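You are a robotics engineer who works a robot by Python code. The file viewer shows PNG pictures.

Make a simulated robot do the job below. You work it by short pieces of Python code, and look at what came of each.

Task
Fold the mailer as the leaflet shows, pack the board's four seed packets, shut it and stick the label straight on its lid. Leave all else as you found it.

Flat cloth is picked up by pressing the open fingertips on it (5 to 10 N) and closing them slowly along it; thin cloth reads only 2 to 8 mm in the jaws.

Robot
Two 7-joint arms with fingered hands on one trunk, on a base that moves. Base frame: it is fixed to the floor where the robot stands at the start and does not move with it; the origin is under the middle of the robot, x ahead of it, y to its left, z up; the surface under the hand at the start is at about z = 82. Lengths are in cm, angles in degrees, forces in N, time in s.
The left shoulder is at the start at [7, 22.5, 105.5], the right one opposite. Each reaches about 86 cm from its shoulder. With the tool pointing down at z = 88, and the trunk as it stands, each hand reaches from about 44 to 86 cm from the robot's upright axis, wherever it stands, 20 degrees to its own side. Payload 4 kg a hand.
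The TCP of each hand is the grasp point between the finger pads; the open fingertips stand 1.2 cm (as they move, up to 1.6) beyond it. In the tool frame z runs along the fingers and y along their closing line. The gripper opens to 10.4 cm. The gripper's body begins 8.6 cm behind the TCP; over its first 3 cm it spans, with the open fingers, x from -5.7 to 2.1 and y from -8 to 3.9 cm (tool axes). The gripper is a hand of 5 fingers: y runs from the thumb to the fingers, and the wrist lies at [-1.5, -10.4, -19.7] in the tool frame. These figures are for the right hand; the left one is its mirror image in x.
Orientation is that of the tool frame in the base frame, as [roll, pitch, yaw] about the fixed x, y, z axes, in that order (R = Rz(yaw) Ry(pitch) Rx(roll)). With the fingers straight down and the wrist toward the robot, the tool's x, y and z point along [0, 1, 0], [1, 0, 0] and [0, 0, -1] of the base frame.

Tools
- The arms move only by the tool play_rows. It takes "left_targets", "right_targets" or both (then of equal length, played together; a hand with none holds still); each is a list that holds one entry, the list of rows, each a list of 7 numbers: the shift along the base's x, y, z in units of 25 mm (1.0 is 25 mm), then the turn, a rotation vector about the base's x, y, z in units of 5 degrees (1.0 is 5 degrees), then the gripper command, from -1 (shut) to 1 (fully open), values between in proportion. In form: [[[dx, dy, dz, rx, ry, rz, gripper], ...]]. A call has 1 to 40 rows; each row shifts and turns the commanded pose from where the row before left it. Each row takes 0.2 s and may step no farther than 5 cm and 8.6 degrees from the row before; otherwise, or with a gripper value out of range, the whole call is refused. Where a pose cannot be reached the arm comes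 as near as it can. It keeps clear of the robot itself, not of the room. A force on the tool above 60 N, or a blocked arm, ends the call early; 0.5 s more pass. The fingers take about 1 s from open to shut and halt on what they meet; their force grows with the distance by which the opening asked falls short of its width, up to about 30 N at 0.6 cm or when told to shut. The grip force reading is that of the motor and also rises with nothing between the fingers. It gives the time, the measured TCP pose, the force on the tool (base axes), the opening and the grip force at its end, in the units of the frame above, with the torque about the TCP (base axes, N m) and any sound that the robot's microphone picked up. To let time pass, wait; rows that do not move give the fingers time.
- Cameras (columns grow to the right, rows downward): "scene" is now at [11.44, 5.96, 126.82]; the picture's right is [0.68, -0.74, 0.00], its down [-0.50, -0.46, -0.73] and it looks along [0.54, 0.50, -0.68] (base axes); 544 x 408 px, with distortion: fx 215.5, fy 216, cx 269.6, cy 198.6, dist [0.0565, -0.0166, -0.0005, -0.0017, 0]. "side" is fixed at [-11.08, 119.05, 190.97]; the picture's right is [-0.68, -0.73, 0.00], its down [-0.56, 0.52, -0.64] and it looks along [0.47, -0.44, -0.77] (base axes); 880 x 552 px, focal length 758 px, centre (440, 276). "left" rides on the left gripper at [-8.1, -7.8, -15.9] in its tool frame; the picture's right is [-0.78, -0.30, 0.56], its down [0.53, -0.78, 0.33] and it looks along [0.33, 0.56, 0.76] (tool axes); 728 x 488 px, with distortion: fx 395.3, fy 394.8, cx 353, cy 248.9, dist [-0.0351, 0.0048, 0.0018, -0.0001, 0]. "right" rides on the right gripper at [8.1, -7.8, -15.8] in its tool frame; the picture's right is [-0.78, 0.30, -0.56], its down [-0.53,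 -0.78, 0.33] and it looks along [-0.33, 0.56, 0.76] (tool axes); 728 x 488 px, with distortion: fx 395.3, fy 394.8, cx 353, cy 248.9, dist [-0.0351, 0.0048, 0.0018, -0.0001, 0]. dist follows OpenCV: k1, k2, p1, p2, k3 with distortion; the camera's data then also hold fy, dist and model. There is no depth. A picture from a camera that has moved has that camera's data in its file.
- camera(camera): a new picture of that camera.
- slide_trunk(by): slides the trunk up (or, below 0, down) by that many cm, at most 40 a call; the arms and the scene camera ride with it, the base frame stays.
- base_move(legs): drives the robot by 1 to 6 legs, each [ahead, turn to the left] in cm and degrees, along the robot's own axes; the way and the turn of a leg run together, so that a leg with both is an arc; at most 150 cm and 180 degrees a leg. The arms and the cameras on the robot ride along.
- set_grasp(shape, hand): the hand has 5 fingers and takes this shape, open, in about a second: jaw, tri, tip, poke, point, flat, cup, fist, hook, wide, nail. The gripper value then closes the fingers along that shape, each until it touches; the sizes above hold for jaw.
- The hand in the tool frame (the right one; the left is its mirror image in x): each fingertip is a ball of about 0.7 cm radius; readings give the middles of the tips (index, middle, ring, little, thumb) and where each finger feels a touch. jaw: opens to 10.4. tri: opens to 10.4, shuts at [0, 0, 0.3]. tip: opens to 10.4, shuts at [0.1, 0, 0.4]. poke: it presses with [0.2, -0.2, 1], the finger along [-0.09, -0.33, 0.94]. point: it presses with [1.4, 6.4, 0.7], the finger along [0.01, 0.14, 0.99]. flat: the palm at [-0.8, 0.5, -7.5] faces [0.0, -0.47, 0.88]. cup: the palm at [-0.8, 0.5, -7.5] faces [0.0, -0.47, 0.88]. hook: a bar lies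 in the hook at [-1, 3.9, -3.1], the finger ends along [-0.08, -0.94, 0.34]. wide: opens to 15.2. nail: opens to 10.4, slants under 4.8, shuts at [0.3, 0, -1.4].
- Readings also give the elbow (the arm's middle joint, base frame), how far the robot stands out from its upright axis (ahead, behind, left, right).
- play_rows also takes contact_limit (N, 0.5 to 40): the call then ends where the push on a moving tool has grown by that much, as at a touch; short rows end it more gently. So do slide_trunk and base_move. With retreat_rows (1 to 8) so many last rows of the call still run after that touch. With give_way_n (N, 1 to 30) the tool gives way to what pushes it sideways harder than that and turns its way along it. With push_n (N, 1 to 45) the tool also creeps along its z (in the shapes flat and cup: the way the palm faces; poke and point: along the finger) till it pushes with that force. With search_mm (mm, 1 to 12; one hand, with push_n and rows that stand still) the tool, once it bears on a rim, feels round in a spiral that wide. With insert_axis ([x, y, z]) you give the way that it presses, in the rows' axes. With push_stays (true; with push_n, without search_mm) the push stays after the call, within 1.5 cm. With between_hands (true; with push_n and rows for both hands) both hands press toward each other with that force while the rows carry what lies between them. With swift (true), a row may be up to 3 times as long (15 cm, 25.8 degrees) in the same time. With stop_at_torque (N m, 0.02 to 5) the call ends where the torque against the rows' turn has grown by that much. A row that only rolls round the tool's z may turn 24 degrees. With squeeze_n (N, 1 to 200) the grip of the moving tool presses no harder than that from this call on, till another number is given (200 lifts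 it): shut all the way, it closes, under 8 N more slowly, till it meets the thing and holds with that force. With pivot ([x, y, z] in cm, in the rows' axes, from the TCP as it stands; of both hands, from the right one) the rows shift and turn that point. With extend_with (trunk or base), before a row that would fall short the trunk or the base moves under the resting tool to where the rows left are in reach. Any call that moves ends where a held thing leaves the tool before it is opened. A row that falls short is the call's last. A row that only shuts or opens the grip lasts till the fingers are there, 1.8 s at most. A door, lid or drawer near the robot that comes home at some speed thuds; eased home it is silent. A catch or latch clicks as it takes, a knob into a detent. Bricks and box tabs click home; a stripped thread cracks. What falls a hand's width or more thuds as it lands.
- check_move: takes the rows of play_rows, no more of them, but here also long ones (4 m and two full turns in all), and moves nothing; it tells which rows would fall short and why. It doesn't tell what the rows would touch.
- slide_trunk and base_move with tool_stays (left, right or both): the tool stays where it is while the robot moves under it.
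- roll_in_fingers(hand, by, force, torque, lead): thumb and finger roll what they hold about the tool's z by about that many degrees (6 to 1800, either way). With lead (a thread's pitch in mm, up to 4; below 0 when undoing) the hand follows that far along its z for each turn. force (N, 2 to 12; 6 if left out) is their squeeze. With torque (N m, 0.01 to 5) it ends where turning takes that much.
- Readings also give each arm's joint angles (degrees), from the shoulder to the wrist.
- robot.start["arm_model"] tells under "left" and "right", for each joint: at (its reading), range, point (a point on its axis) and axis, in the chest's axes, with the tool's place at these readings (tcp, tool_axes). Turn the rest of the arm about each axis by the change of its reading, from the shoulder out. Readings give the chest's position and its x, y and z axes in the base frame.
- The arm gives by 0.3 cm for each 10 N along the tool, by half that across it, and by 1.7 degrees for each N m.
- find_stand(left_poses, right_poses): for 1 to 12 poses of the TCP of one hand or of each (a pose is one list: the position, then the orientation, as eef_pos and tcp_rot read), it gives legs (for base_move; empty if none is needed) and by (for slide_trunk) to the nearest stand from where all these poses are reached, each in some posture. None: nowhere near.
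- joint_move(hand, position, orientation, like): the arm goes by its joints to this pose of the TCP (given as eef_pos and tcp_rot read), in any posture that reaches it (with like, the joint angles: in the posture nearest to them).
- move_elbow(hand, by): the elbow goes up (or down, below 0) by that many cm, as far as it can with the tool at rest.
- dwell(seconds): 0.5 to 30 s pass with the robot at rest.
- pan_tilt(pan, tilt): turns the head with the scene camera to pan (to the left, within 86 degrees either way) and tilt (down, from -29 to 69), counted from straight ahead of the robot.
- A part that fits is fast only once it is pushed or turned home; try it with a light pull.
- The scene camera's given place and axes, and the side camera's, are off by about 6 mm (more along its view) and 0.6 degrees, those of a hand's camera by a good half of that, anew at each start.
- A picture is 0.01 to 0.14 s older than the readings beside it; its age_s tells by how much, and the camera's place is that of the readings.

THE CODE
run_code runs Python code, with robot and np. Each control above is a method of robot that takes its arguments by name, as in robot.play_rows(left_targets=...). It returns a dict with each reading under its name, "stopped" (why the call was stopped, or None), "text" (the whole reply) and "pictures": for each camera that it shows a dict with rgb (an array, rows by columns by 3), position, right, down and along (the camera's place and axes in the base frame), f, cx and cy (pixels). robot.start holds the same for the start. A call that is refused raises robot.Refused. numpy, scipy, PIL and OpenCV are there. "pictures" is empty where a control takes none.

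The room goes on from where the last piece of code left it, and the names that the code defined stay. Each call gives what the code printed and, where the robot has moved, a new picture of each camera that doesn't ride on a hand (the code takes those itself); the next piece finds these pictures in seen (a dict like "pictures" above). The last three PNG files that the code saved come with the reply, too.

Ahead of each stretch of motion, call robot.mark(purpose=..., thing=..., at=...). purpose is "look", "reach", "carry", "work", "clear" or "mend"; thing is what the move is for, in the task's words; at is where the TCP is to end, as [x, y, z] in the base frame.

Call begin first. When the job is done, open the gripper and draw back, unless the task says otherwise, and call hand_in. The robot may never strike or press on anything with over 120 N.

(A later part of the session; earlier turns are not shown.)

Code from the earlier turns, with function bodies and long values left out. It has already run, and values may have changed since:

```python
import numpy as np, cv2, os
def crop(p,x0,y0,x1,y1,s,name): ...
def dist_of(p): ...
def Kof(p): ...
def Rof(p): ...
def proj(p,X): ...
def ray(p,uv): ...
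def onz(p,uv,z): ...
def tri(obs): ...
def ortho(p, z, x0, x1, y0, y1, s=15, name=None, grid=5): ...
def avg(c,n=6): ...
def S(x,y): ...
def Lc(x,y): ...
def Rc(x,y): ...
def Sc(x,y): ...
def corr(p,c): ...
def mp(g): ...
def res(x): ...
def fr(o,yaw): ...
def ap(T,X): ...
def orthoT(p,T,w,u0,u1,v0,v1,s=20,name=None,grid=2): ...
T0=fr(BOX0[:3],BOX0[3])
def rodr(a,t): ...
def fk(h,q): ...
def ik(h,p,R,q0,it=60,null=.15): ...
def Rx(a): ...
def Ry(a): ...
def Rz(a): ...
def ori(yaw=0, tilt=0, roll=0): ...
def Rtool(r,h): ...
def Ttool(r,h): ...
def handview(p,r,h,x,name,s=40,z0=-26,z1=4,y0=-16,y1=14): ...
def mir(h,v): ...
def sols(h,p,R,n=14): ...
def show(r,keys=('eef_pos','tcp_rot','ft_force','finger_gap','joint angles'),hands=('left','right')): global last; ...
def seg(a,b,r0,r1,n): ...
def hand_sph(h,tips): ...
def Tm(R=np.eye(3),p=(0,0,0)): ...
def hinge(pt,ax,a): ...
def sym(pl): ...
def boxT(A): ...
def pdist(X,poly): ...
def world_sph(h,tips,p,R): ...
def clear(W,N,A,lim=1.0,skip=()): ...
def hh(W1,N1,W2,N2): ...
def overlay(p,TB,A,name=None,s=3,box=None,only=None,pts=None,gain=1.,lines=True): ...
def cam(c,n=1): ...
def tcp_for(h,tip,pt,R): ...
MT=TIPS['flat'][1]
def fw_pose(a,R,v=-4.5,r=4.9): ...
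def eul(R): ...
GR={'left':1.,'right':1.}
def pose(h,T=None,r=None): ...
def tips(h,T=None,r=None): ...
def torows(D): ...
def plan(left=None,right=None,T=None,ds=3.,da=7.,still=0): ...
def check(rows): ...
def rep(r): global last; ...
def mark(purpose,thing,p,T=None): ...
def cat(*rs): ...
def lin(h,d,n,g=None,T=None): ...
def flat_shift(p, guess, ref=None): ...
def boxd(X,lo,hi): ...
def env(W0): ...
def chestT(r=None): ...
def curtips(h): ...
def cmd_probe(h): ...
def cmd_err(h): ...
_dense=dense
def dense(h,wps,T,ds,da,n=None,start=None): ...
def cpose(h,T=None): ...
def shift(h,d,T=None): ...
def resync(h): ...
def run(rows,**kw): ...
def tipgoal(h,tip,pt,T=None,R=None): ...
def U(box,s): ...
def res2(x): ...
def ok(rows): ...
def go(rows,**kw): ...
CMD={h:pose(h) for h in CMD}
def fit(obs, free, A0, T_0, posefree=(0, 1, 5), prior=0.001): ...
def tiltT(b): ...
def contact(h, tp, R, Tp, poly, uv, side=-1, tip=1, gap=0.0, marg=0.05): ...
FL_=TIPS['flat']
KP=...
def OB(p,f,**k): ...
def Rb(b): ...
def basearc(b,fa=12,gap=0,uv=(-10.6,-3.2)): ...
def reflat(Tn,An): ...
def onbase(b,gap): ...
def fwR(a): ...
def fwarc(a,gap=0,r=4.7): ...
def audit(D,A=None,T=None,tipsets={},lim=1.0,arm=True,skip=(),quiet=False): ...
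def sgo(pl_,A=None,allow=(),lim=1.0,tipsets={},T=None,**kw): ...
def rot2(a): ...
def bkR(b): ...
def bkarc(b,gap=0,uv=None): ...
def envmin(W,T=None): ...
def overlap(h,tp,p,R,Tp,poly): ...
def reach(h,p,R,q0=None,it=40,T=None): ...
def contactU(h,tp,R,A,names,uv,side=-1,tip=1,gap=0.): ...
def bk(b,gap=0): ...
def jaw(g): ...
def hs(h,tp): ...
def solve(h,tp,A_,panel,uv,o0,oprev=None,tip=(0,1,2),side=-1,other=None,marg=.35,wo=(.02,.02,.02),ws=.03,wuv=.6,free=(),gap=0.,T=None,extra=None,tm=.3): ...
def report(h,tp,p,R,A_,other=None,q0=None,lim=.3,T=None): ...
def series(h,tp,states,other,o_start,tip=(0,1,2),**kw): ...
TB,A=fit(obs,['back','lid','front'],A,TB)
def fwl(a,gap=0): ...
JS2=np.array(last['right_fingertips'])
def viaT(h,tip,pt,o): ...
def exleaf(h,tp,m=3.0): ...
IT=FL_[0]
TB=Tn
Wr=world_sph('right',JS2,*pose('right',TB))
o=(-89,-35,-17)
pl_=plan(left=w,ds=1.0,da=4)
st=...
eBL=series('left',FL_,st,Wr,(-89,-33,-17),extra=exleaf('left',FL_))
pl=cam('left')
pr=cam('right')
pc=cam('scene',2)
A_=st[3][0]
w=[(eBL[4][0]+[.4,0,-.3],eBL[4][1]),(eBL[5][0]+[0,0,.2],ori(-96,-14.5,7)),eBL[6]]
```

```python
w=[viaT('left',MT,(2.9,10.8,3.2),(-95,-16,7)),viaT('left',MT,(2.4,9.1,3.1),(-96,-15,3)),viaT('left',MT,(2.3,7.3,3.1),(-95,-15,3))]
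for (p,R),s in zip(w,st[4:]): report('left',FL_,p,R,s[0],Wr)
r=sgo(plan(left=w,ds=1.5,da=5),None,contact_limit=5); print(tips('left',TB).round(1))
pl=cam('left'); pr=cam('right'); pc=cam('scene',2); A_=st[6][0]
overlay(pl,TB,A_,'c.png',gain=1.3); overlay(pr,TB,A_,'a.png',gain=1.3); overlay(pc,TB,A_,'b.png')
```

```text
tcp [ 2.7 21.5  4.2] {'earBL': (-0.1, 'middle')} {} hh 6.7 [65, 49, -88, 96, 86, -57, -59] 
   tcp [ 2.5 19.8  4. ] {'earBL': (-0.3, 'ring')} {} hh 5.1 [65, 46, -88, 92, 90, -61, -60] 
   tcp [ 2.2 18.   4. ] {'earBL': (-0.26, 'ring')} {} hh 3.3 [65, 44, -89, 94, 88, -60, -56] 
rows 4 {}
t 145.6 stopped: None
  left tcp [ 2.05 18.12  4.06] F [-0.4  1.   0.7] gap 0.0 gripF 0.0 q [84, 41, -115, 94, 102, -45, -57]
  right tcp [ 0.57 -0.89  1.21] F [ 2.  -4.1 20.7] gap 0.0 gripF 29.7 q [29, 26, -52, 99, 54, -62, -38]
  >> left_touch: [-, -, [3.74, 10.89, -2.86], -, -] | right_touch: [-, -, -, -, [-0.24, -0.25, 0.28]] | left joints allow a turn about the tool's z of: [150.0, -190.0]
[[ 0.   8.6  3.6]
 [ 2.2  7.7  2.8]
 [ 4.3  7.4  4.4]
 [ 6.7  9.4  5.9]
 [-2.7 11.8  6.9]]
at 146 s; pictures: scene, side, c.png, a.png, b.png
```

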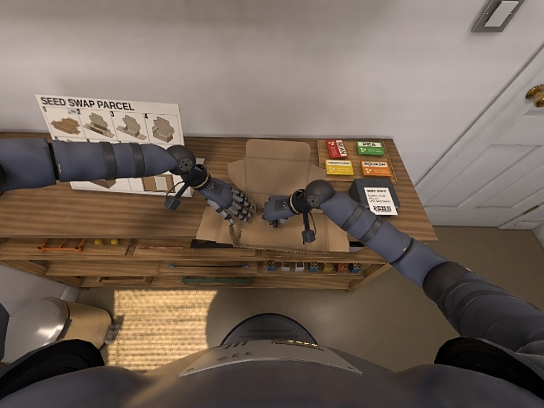

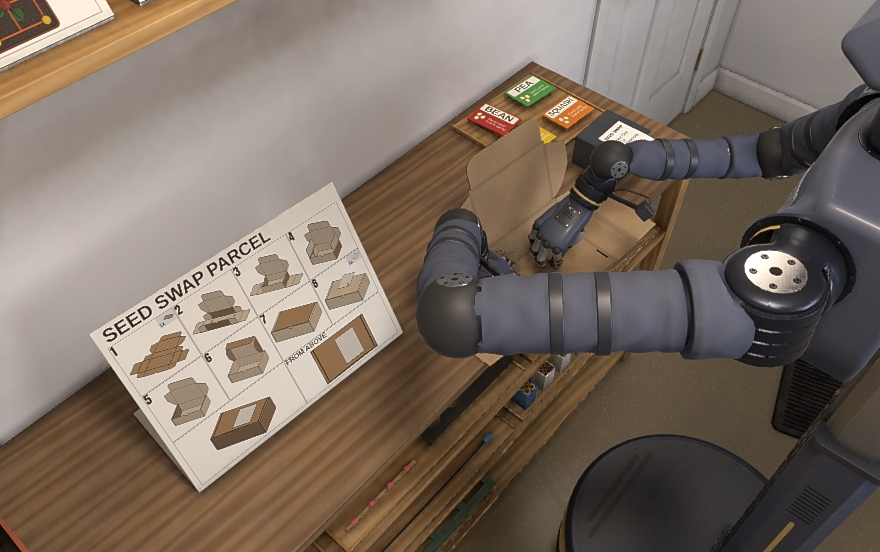

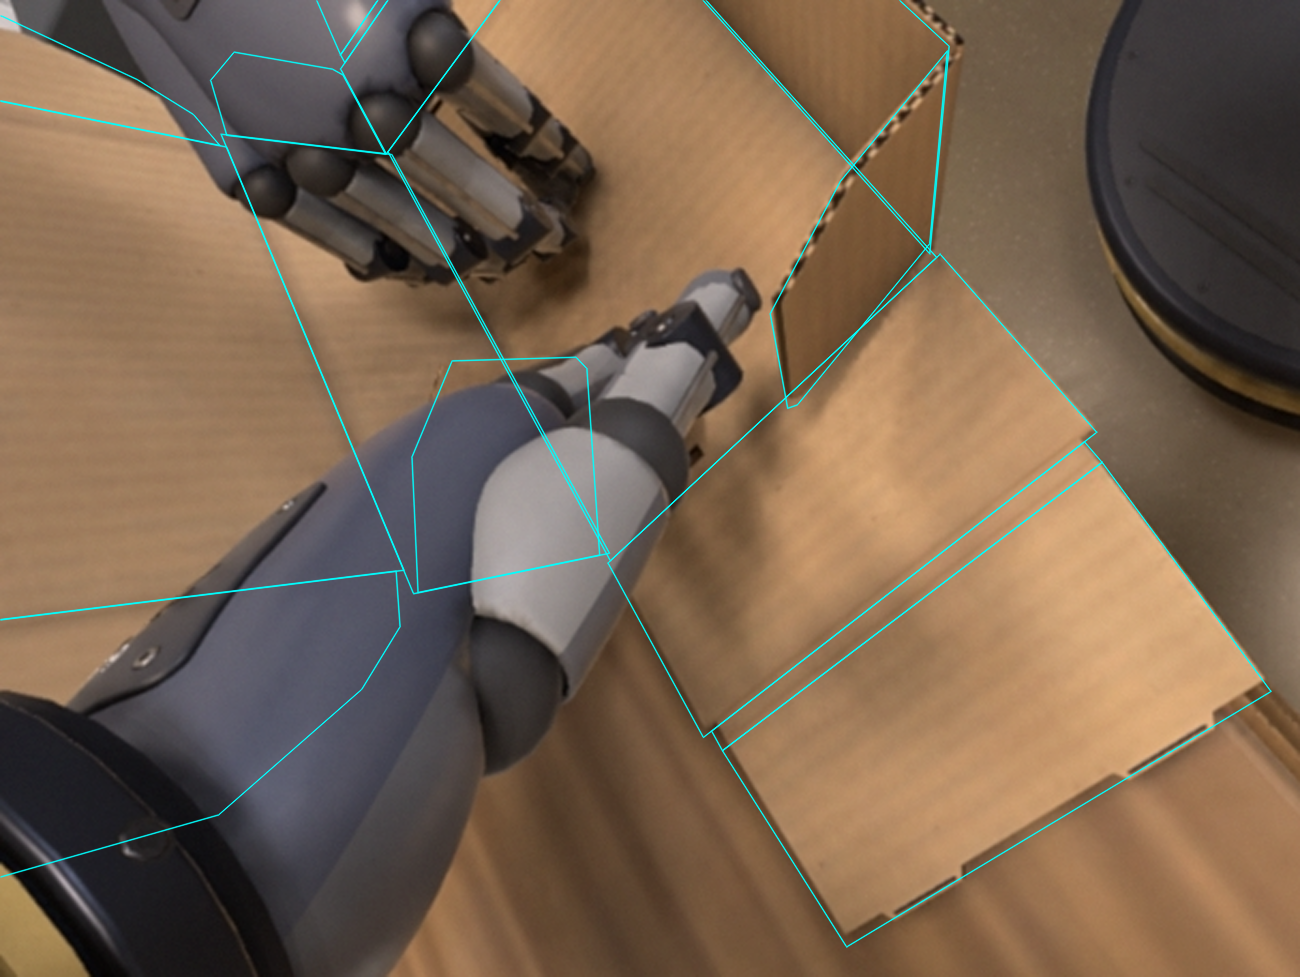

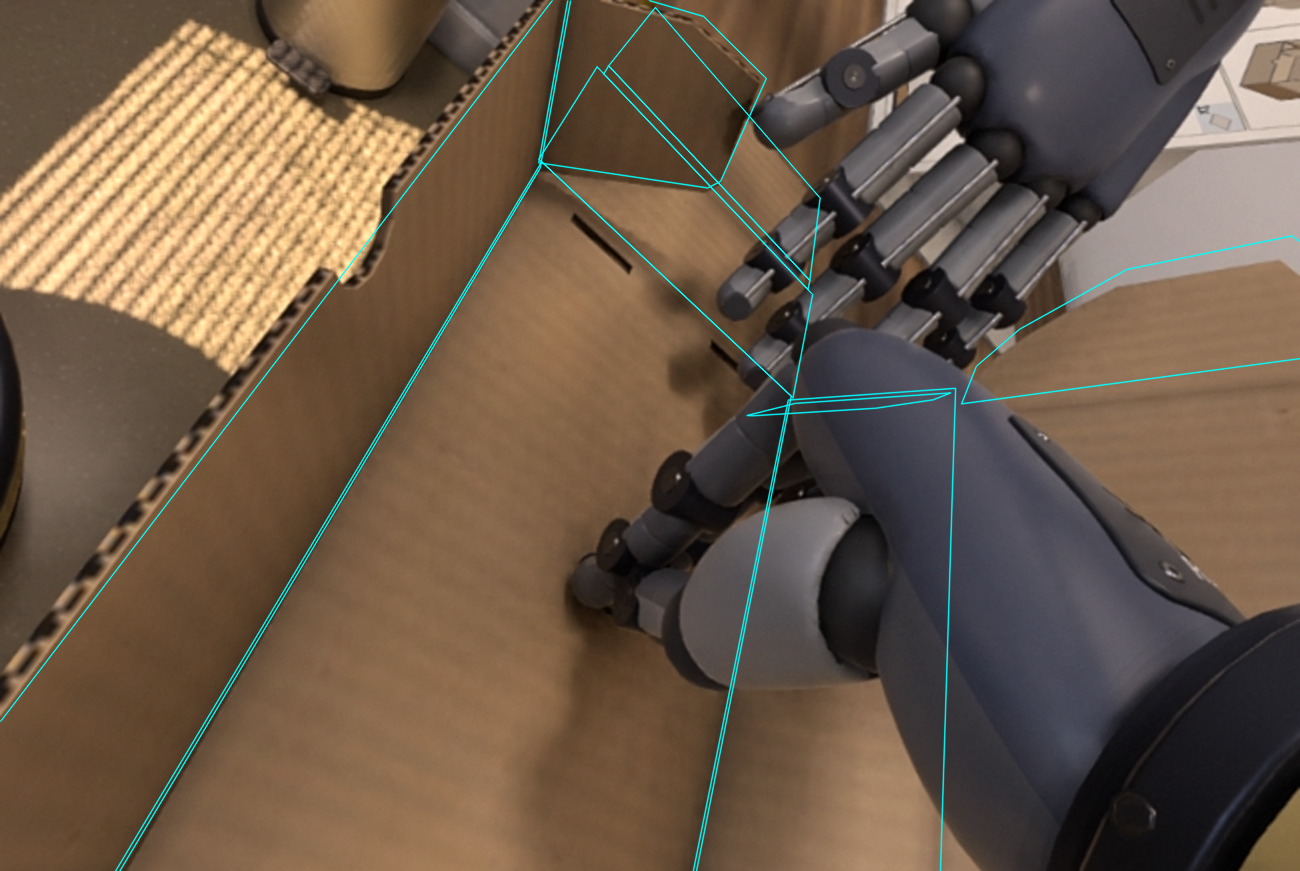

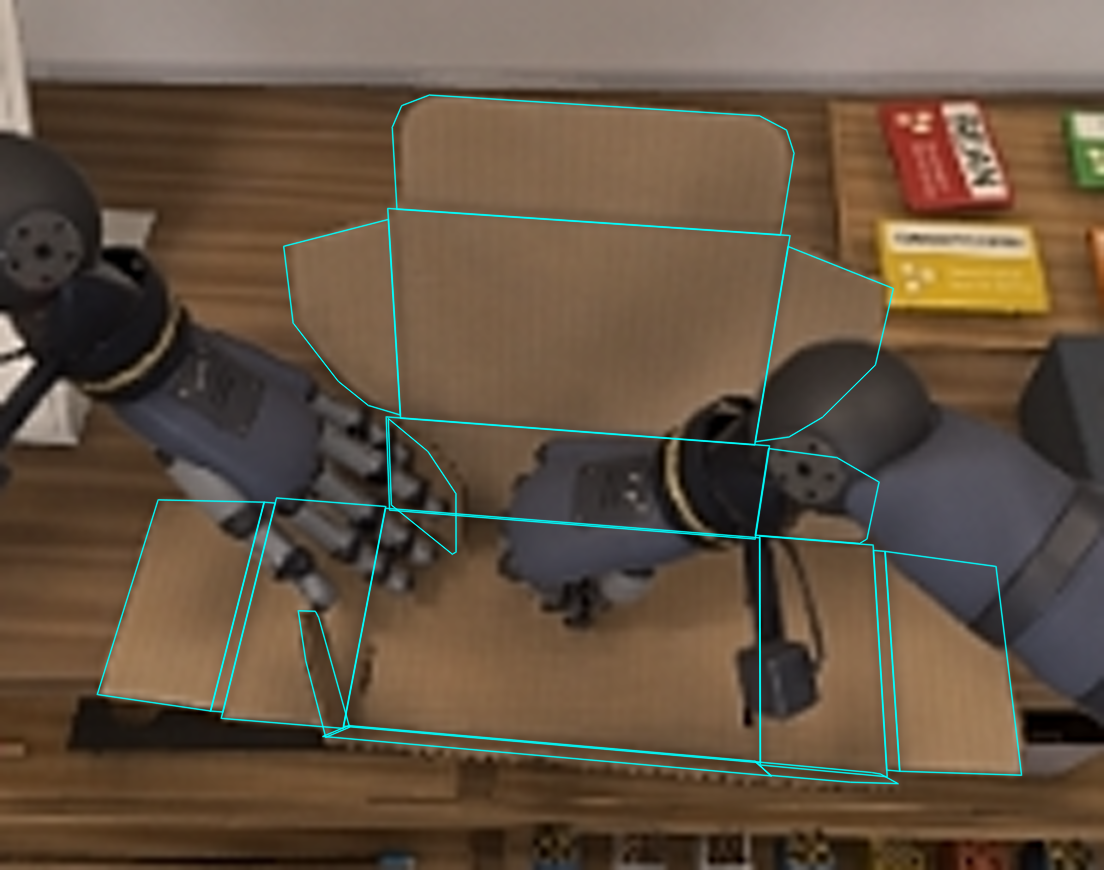

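```python
A.update(back=69,lid=7,front=63,earFL=68,earBL=70)
Te=np.linalg.inv(TB)@T0
for v in (14,16,18,21,-14,-16,-21): print(v,ap(Te,(-14.25,v,0)).round(2))
pR,RR=cpose('right'); print(pR,pose('right',TB)[0])
HR=(np.array([.5,-4.6,pR[2]]),RR); Wr2=world_sph('right',JS2,HR[0]+[0,0,.6],RR)
print('holder extent v',(Wr2[0][:,1]+Wr2[0][:,3]).max(), clear(*Wr2,A,2.5)); print(reach('right',*HR))
def ear_at(a): return float(np.interp(a,[50,90,100,110,118],[69,90,108,124,135]))
def SL(a,t=0,i=0,s='L',**k): return dict(A,**{'side'+s:a,'top'+s:t,'inner'+s:i,'earF'+s:ear_at(a),'earB'+s:ear_at(a)},**k)
st=[(SL(0),'sideL',(-5.75,16.2),(-8,32,0)),(SL(10),'sideL',(-5.7,16.2),(-10,32,0)),(SL(22),'sideL',(-5.0,16.5),(-20,30,0)),(SL(35,2,2),'innerL',(-3.8,19.0),(-36,26,0)),(SL(52,3,3),'innerL',(-2.2,20.8),(-54,22,0)),(SL(70,4,4),'innerL',(-.8,22),(-70,18,0)),(SL(88,5,4),'innerL',(0,22.6),(-82,14,0))]
sL=series('left',FL_,st,Wr2,(-8,32,0),free=('topL',),tm=.2,wo=(.04,.04,.04))
for (p,R) in sL: print((FL_*[-1,1,1]@R.T+p).round(1).tolist())
```

```text
14 [-4.64 13.99  0.  ]
16 [-4.79 15.99  0.  ]
18 [-4.94 17.98  0.  ]
21 [-5.17 20.97  0.  ]
-14 [ -2.49 -13.92   0.  ]
-16 [ -2.33 -15.92   0.  ]
-21 [ -1.95 -20.9    0.  ]
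[ 0.30669686 -0.93939428  0.05      ] [ 0.57464065 -0.89229279  1.21      ]
holder extent v 0.12660720664465175 {'base': (-0.42, 'middle'), 'back': (1.91, 'little')}
(array([ 29.53387553,  32.54543149, -54.61229563,  99.46534906,
        60.45922253, -58.32655902, -40.63166471]), np.float64(4.395417559058802e-14), array([ 95.53387553,  55.54543149,  92.38770437,  44.53465094,
       103.54077747,  56.67344098, 131.36833529]))
{'sideL': 0} ori [-8. 38. -5.] cost 0.12   tcp [-13.2  15.2  -8.7] {'sideL': (-0.13, 'middle')} {'table': 0.6} hh 16.4 [-38, 8, -8, 98, -15, 16, 20] 
{'sideL': 10} ori [-10.  38.  -0.] cost 0.08   tcp [-12.9  16.6  -7.9] {'sideL': (-0.13, 'middle'), 'topL': (0.16, 'middle')} {'table': 0.5} hh 16.7 [-38, 11, -8, 100, -11, 15, 14] 
{'sideL': 22} ori [-16.  39.   7.] cost 0.21   tcp [-11.6  18.2  -6.8] {'sideL': (-0.1, 'middle'), 'topL': (-0.0, 'middle')} {'table': 0.8} hh 16.2 [-36, 19, -11, 101, -9, 14, 11] 
{'innerL': 2} ori [-29.  31.   2.] cost 0.17   tcp [-9.7 22.2 -2.4] {'innerL': (-0.05, 'index')} {} hh 17.7 [-28, 49, -20, 110, 1, 4, 26] 
{'innerL': 3} ori [-45.  25.   1.] cost 0.20   tcp [-7.3 23.4  1.8] {'innerL': (-0.05, 'index')} {} hh 16.8 [10, 72, -58, 110, 5, 8, 41] 
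{'innerL': 4} ori [-61.  21.   0.] cost 0.19   tcp [-5.3 22.4  5.1] {'innerL': (-0.05, 'middle')} {} hh 14.3 [51, 73, -92, 107, -31, 20, 82] 
{'innerL': 4} ori [-74.  16.   0.] cost 0.14   tcp [-3.4 20.1  7. ] {'innerL': (-0.05, 'middle')} {} hh 11.0 [57, 66, -89, 103, -50, 35, 99] 
[[-7.2, 13.9, -1.4], [-5.8, 15.9, -0.9], [-6.4, 18.3, -1.2], [-8.7, 20.7, -2.1], [-12.0, 11.7, -1.1]]
[[-7.2, 14.5, -0.5], [-5.7, 16.4, 0.1], [-6.3, 18.8, -0.0], [-8.4, 21.4, -0.8], [-12.0, 12.4, -0.6]]
[[-6.4, 14.6, 0.4], [-4.8, 16.3, 1.3], [-5.1, 18.7, 1.4], [-6.9, 21.6, 0.9], [-11.5, 13.1, -0.0]]
[[-4.3, 17.7, 3.9], [-2.2, 18.9, 4.6], [-2.0, 21.3, 4.7], [-3.2, 24.6, 4.3], [-9.5, 17.2, 4.4]]
[[-2.8, 17.2, 7.5], [-0.4, 17.8, 7.9], [0.5, 20.1, 8.0], [0.2, 23.5, 7.9], [-7.9, 18.2, 8.4]]
[[-2.4, 14.8, 10.2], [0.1, 14.8, 10.6], [1.6, 16.7, 10.8], [2.2, 20.1, 10.8], [-7.0, 17.1, 11.5]]
[[-2.2, 11.8, 11.5], [0.2, 11.1, 11.8], [2.1, 12.6, 12.0], [3.5, 15.8, 12.3], [-6.1, 15.0, 13.2]]
at 146 s; pictures: none, as the robot has not moved
```

```python
def seq(*segs,T=None,ds=2.5,da=7.):
    # several timed stretches for one or both hands, joined into one call
    T=TB if T is None else T; hs_=sorted({h for s in segs for h in s if h in('left','right')}); st_={h:CMD[h] for h in hs_}; g0=dict(GR); out={h:None for h in hs_}
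    try:
        for s in segs:
            d_,a_=s.get('ds',ds),s.get('da',da); act=[h for h in hs_ if h in s]
            n=s.get('n') or max(len(_dense(h,s[h],T,d_,a_,None,st_[h])[0])-1 for h in act)
            for h in hs_:
                D=_dense(h,s[h],T,d_,a_,n,st_[h]) if h in s else (np.tile(st_[h][0],(n+1,1)),np.tile(st_[h][1],(n+1,1,1)),np.full(n+1,GR[h]))
                out[h]=D if out[h] is None else tuple(np.concatenate([a,b[1:]]) for a,b in zip(out[h],D))
                st_[h]=(D[0][-1],D[1][-1]); GR[h]=float(D[2][-1])
    finally: GR.update(g0)
    return {h+'_targets':[torows(d)] for h,d in out.items()},out
L=lambda pt,o:viaT('left',MT,pt,o)
pl_=seq(dict(left=[L((1.8,15.6,3.2),(-88,-12,2))]),
        dict(left=[L((-4.5,18.2,3.2),(-54,4,0))],right=[(np.array([.5,-.95,1.7]),RR),(np.array([.5,-4.6,1.7]),RR)]),
        dict(left=[L((-9,17,1.4),(-24,22,0)),L((-8.4,16.1,-1.4),(-10,33,-3))],right=[(np.array([.5,-4.6,1.2]),RR),(np.array([.5,-4.6,-.1]),RR)]),
        dict(left=[L((-5.75,15.9,-1.35),(-8,34,-4))],ds=1.4))
audit(pl_[1],lambda t:dict(A,earBL=np.interp(t,[0,.15,1],[135,70,70])),tipsets={'left':FL_,'right':JS2},lim=1.5); check(pl_[0])
```

```text
rows 21 {'left back': (1.08, 'little', 0), 'left lid': (1.31, 'little', 0), 'left earFL': (0.29, 'thumb', 1), 'left earBL': (-0.33, 'ring', 0), 'left dustL': (1.36, 'little', 0), 'right table': (-1.01, 'middle', 21), 'right base': (-0.79, 'thumb', 0), 'left sideL': (0.21, 'middle', 21), 'left topL': (0.68, 'ring', 21), 'left innerL': (0.62, 'ring', 21), 'left table': (0.51, 'middle', 21)}
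CHECK every row is in reach
left fingertips at the last pose, as now bent (base frame): [[34.5, 54.4, 80.5], [35.9, 56.5, 80.4], [35.2, 58.8, 81.2], [33.1, 61.3, 80.3], [29.7, 52.1, 80.8]]
right fingertips at the last pose, as now bent (base frame): [[42.0, 35.7, 81.8], [43.7, 36.6, 81.7], [45.3, 36.5, 82.2], [46.7, 36.7, 83.6], [43.0, 36.0, 81.9]]
at 146 s; pictures: scene, side
```

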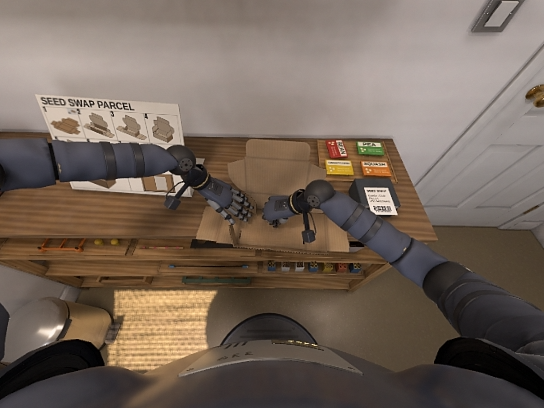

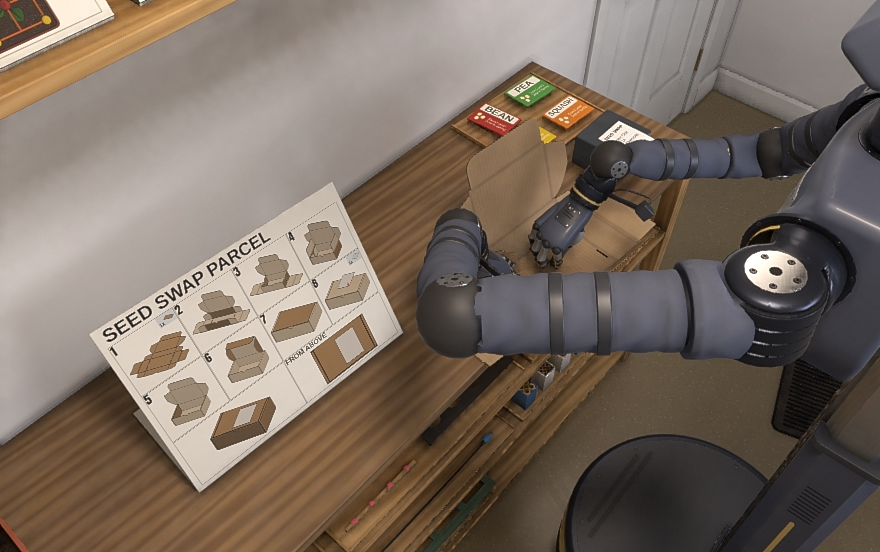

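```python
pl_=seq(dict(left=[L((2.1,15.6,3.7),(-89,-12,0))]),
        dict(left=[L((-4.5,18.4,3.4),(-54,4,0))],right=[(np.array([.5,-.95,1.7]),RR),(np.array([.5,-4.6,1.7]),RR)]),
        dict(left=[L((-9,17,1.4),(-24,22,0)),L((-8.2,16.0,-1.5),(-9,33,-4))],right=[(np.array([.5,-4.6,1.2]),RR),(np.array([.5,-4.6,-.1]),RR)]))
mark('reach','mailer left side flap',L((-8.2,16.0,-1.5),(-9,33,-4))[0])
r=sgo(pl_,None); print(tips('left',TB).round(1))
pl=cam('left'); pr=cam('right'); pc=cam('scene',2)
print(overlay(pl,TB,A,'c.png',gain=1.3), overlay(pr,TB,A,'a.png',gain=1.3), overlay(pc,TB,A,'b.png'))
```

```text
rows 18 {'right table': (-0.96, 'index', 18)}
t 150.3 stopped: None
  left tcp [-16.37  15.78  -8.66] F [-0.5  0.2  0.6] gap 0.0 gripF 0.0 q [-43, 8, -5, 103, -34, 13, 38]
  right tcp [ 0.65 -4.43  1.25] F [-2.8 -2.  23.9] gap 0.0 gripF 30.3 q [28, 31, -50, 102, 59, -62, -41]
  >> right_touch: [-, [-0.77, 0.26, 0.63], -, -, -] | left joints allow a turn about the tool's z of: [270.0, -20.0] | right joints allow a turn about the tool's z of: [110.0, -170.0]
[[ -9.9  14.   -1.7]
 [ -8.4  16.   -1.9]
 [ -9.   18.4  -1.5]
 [-11.1  21.   -1.9]
 [-14.7  11.9  -1.3]]
((158, 0, 728, 228), 2.281) ((0, 0, 728, 488), 1.786) ((179, 123, 363, 267), 6)
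at 150 s; pictures: scene, side, c.png, a.png, b.png
```

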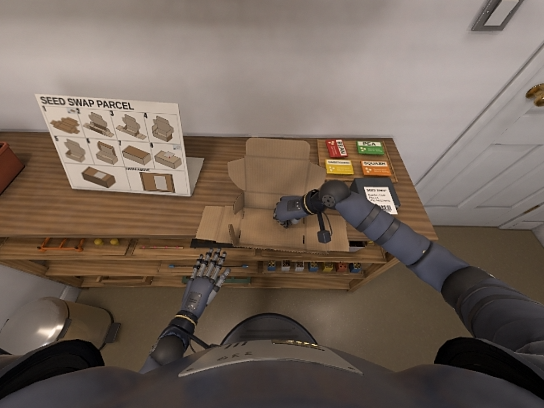

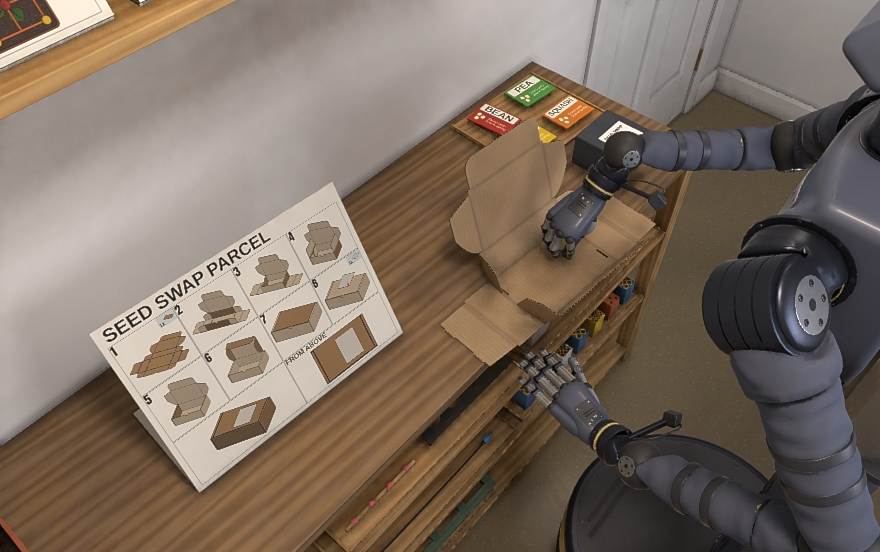

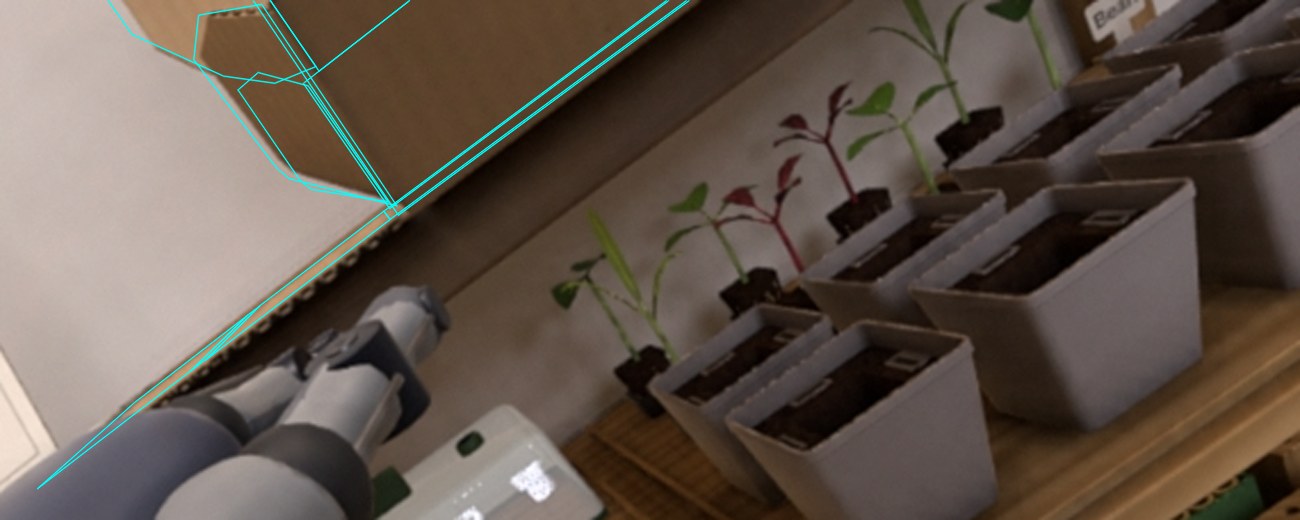

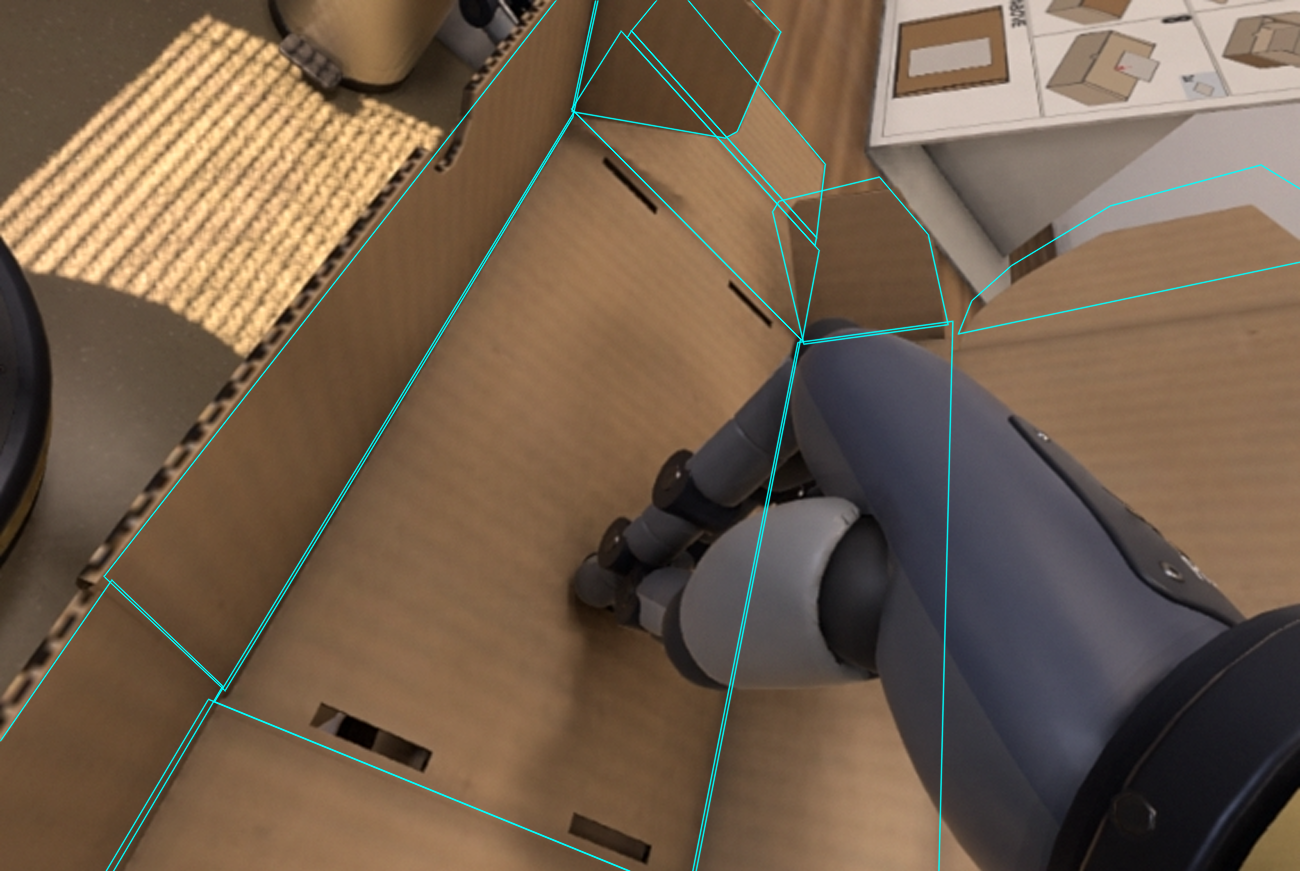

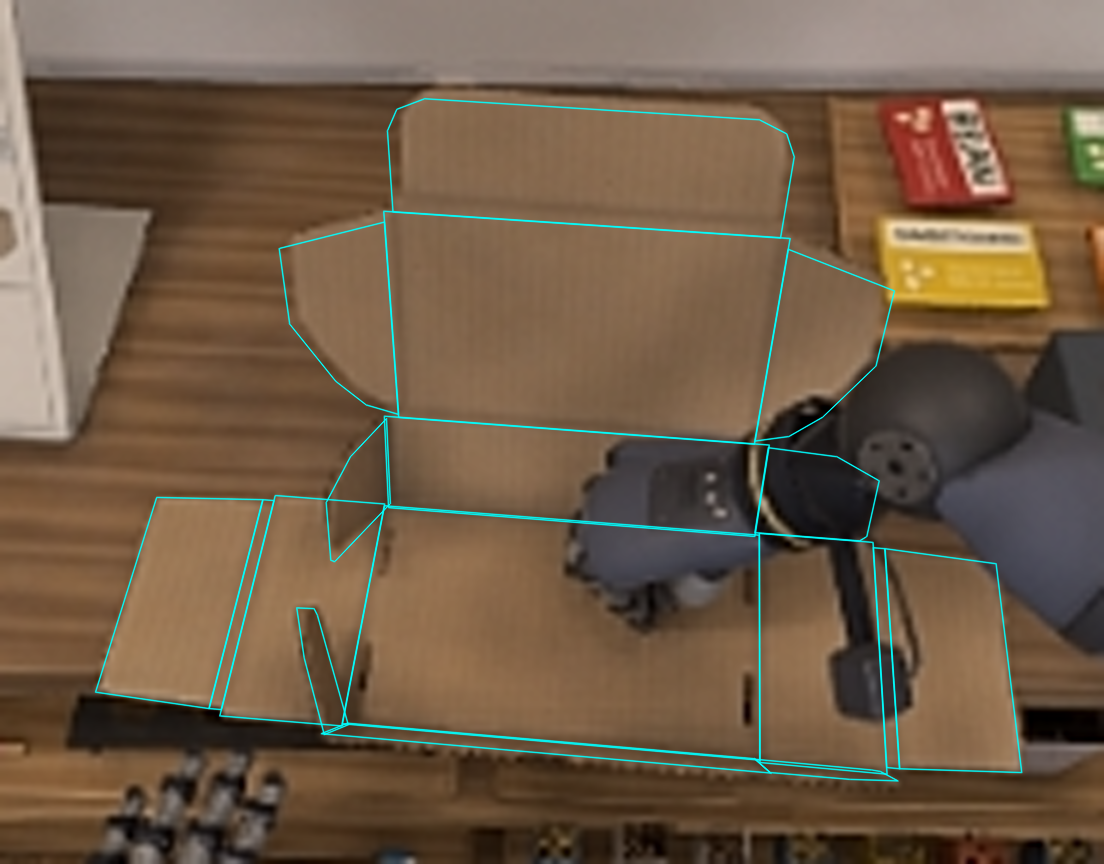

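```python
A.update(back=65,lid=5,front=62,earFL=68,earBL=71)
w=[L((-5.75,16.0,-1.35),(-9,34,-4)),L((-5.7,16.3,.2),(-10,34,-1)),L((-5.4,16.6,1.6),(-14,34,3)),L((-4.2,17.6,3.0),(-21,33,3)),L((-2.4,18.6,4.7),(-30,30,2)),L((-.6,17.9,7.6),(-45,25,1))]
for (p,R),s in zip(w,[SL(0),SL(10),SL(22),SL(28,1,1),SL(37,2,2),SL(52,3,3)]): report('left',FL_,p,R,s,Wr2)
pl_=seq(dict(left=w[:1],ds=1.4),dict(left=w[1:],ds=1.3,da=5)); check(pl_[0])
```

```text
tcp [-13.6  15.7  -8.7] {'sideL': (0.21, 'middle')} {'table': 0.5} hh 16.7 [-39, 9, -7, 102, -28, 10, 33] 
   tcp [-13.5  16.5  -7.2] {'sideL': (-0.32, 'middle'), 'topL': (0.13, 'middle')} {'table': 0.5} hh 16.5 [-40, 11, -7, 106, -30, 8, 34] 
   tcp [-13.   17.9  -5.9] {'sideL': (-0.35, 'middle'), 'topL': (-0.28, 'middle'), 'innerL': (-0.0, 'middle')} {'table': 1.2} hh 16.6 [-40, 17, -8, 108, -32, 6, 36] 
   tcp [-11.7  19.8  -4.4] {'sideL': (-0.46, 'index'), 'topL': (-0.29, 'index'), 'innerL': (-0.36, 'middle')} {} hh 17.0 [-36, 31, -12, 110, -30, 4, 44] 
   tcp [-9.9 22.  -2.2] {'topL': (0.19, 'index'), 'innerL': (-0.08, 'index')} {} hh 17.5 [-28, 50, -20, 111, -23, 3, 52] 
   tcp [-7.4 23.5  1.4] {'innerL': (0.19, 'index')} {} hh 16.9 [2, 71, -49, 110, -15, 9, 60] 
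CHECK every row is in reach
left fingertips at the last pose, as now bent (base frame): [[38.6, 57.8, 89.5], [40.9, 58.7, 89.3], [41.8, 60.8, 90.0], [41.6, 64.1, 90.2], [33.4, 58.9, 90.2]]
at 150 s; pictures: scene, side
```

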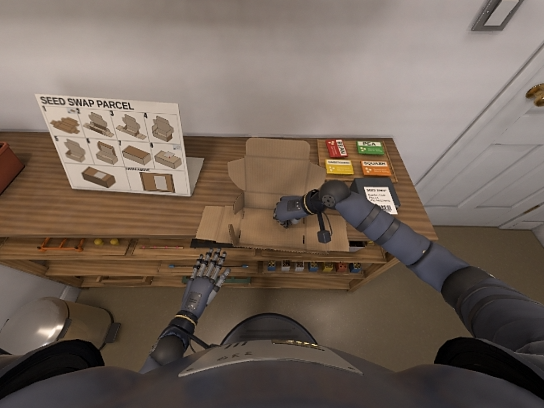

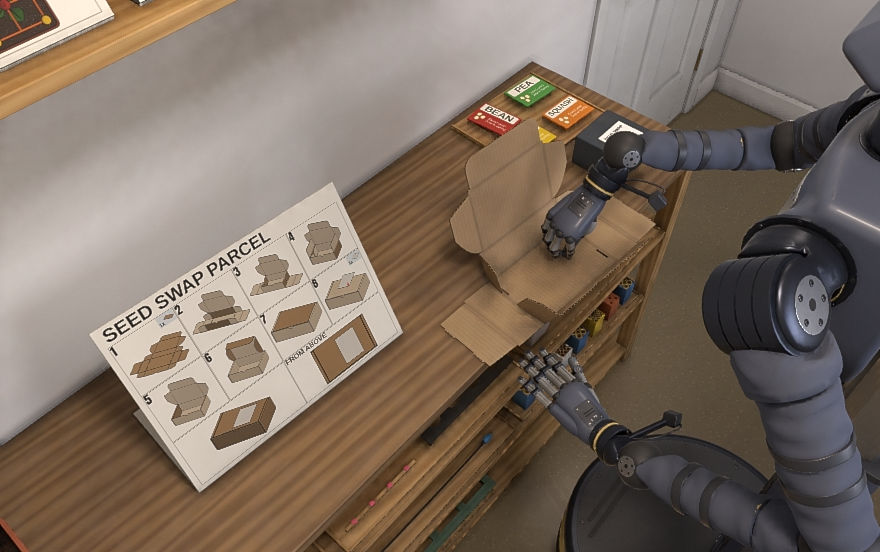

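```python
mark('work','mailer left side wall',w[-1][0])
r=sgo(pl_,None,contact_limit=8); print(tips('left',TB).round(1))
def look(A_,cams=('right','scene','left'),gain=1.3,T=None):
    global PIC,BX
    PIC={};BX={}
    for c,n in zip(cams,'abc'):
        PIC[c]=cam(c,3 if c in('scene','side') else 1); BX[c]=overlay(PIC[c],TB if T is None else T,A_,n+'.png',gain=gain)
    print(BX)
look(SL(51,3,3))
```

```text
rows 14 {'left table': (0.35, 'middle', 4)}
t 158.6 stopped: None
  left tcp [-7.57 23.6   1.6 ] F [-0.6  1.9 -0.9] gap 0.0 gripF 0.0 q [-1, 71, -45, 110, -21, 9, 65]
  right tcp [ 0.94 -4.34  1.11] F [ 4.5 -0.2 19.8] gap 0.0 gripF 29.0 q [28, 31, -50, 101, 59, -61, -41]
  >> left_touch: [[-1.63, 10.58, -2.77], -, -, -, -] | left joints allow a turn about the tool's z of: [240.0, -160.0]
[[-3.  17.1  8.4]
 [-0.7 18.2  8. ]
 [ 0.2 20.3  8. ]
 [ 0.  23.6  8.2]
 [-8.2 18.4  8.2]]
{'right': ((0, 0, 728, 488), 1.786), 'scene': ((188, 120, 364, 268), 6), 'left': ((123, 0, 620, 201), 2.616)}
at 159 s; pictures: scene, side, a.png, b.png, c.png
```

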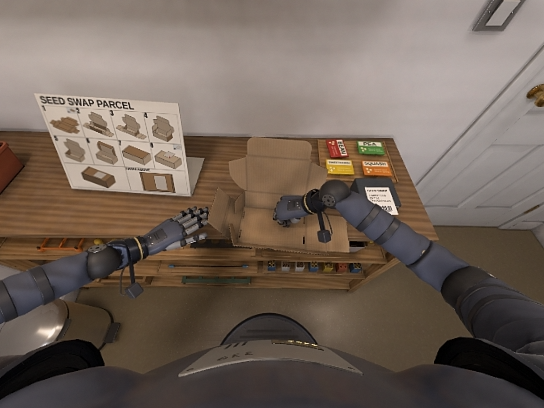

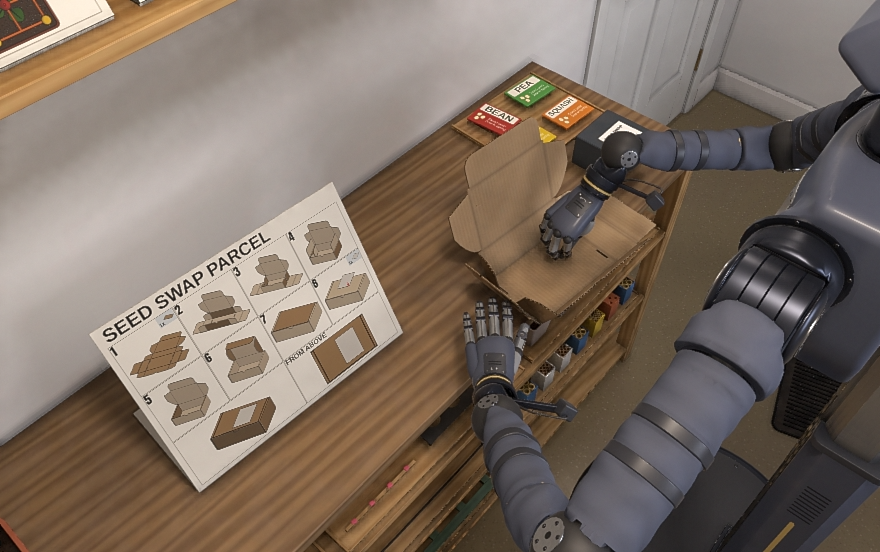

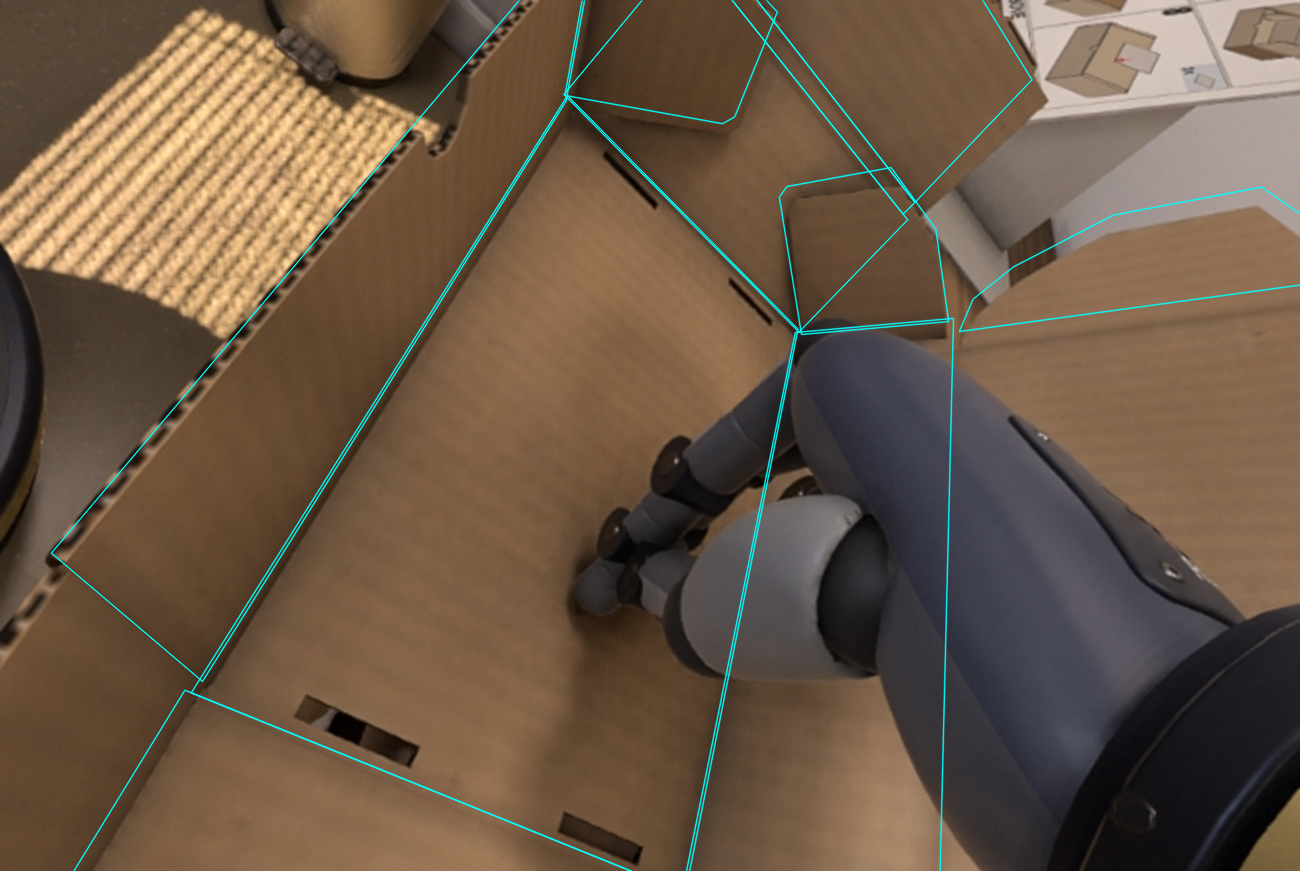

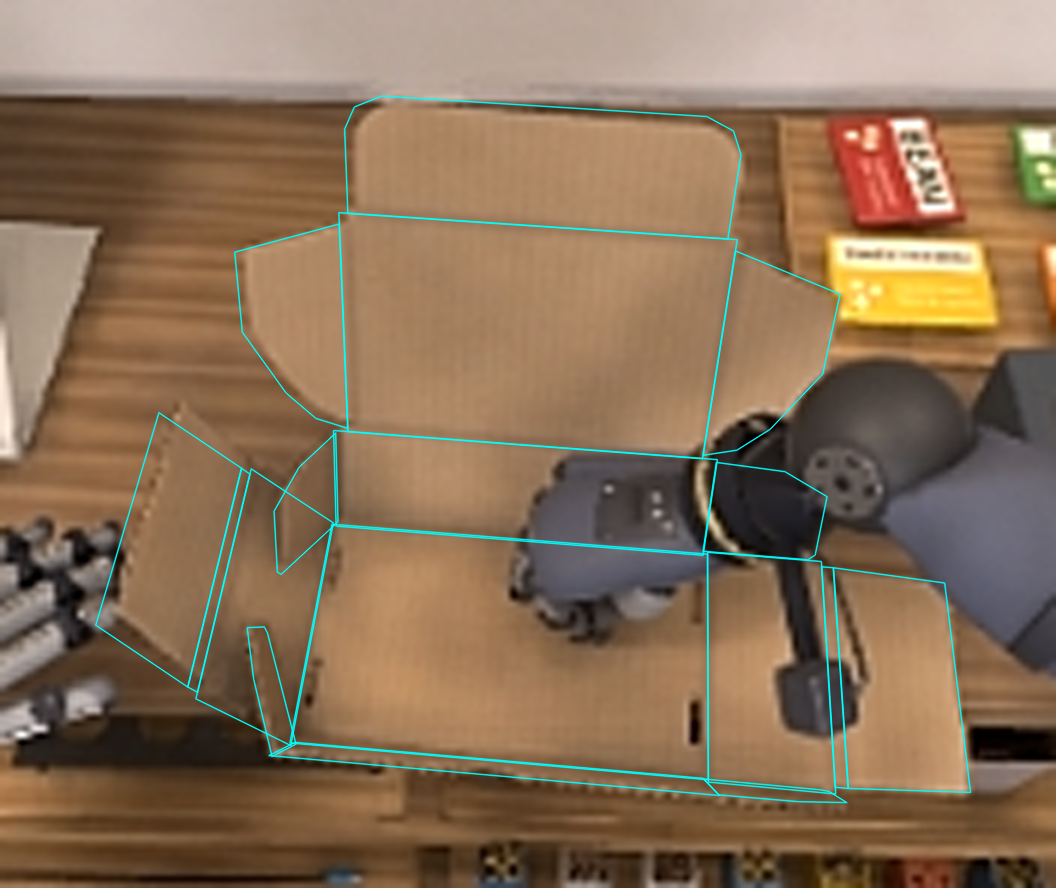

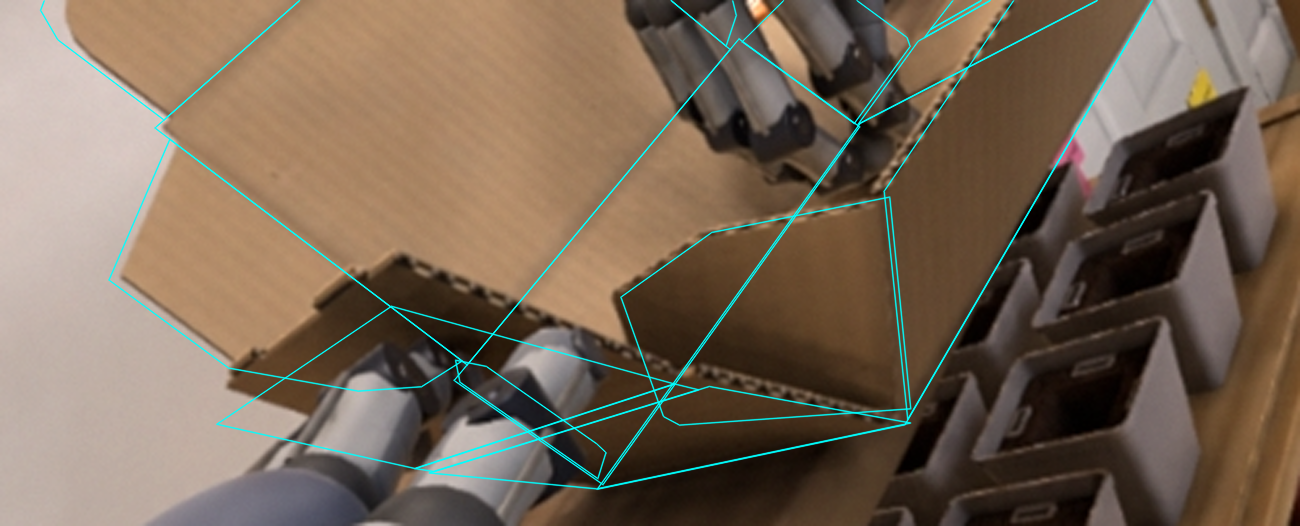

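```python
def O(c,**k): return OB(PIC[c],U(*BX[c]),**k)
obs=O('scene',innerLB=(181,402),innerLF=(119,608),innerRF=(967,789),slotRF=(694,722))+O('left',innerLF=(400,256),innerLB=(232,383))+O('right',innerLB=(1046,100),slotLF=(630,180),slotLB=(750,302),slotRF=(356,731),slotRB=(601,838))
Tn,An=fit(obs,['sideL','innerL'],SL(55,3,3),TB)
print(KP['innerLF'],KP['slotRF'])
```

```text
pose [ 0.16 -0.2   0.    0.    0.   -0.98] {'sideL': 51.1, 'innerL': 12.9} res [0.6 0.9 1.1 0.6 0.6 0.3 1.7 1.1 1.  0.2 1.2]
('innerL', (-6.01, 23.81)) ('base', (-3.47, -10.14))
at 159 s; pictures: none, as the robot has not moved
```

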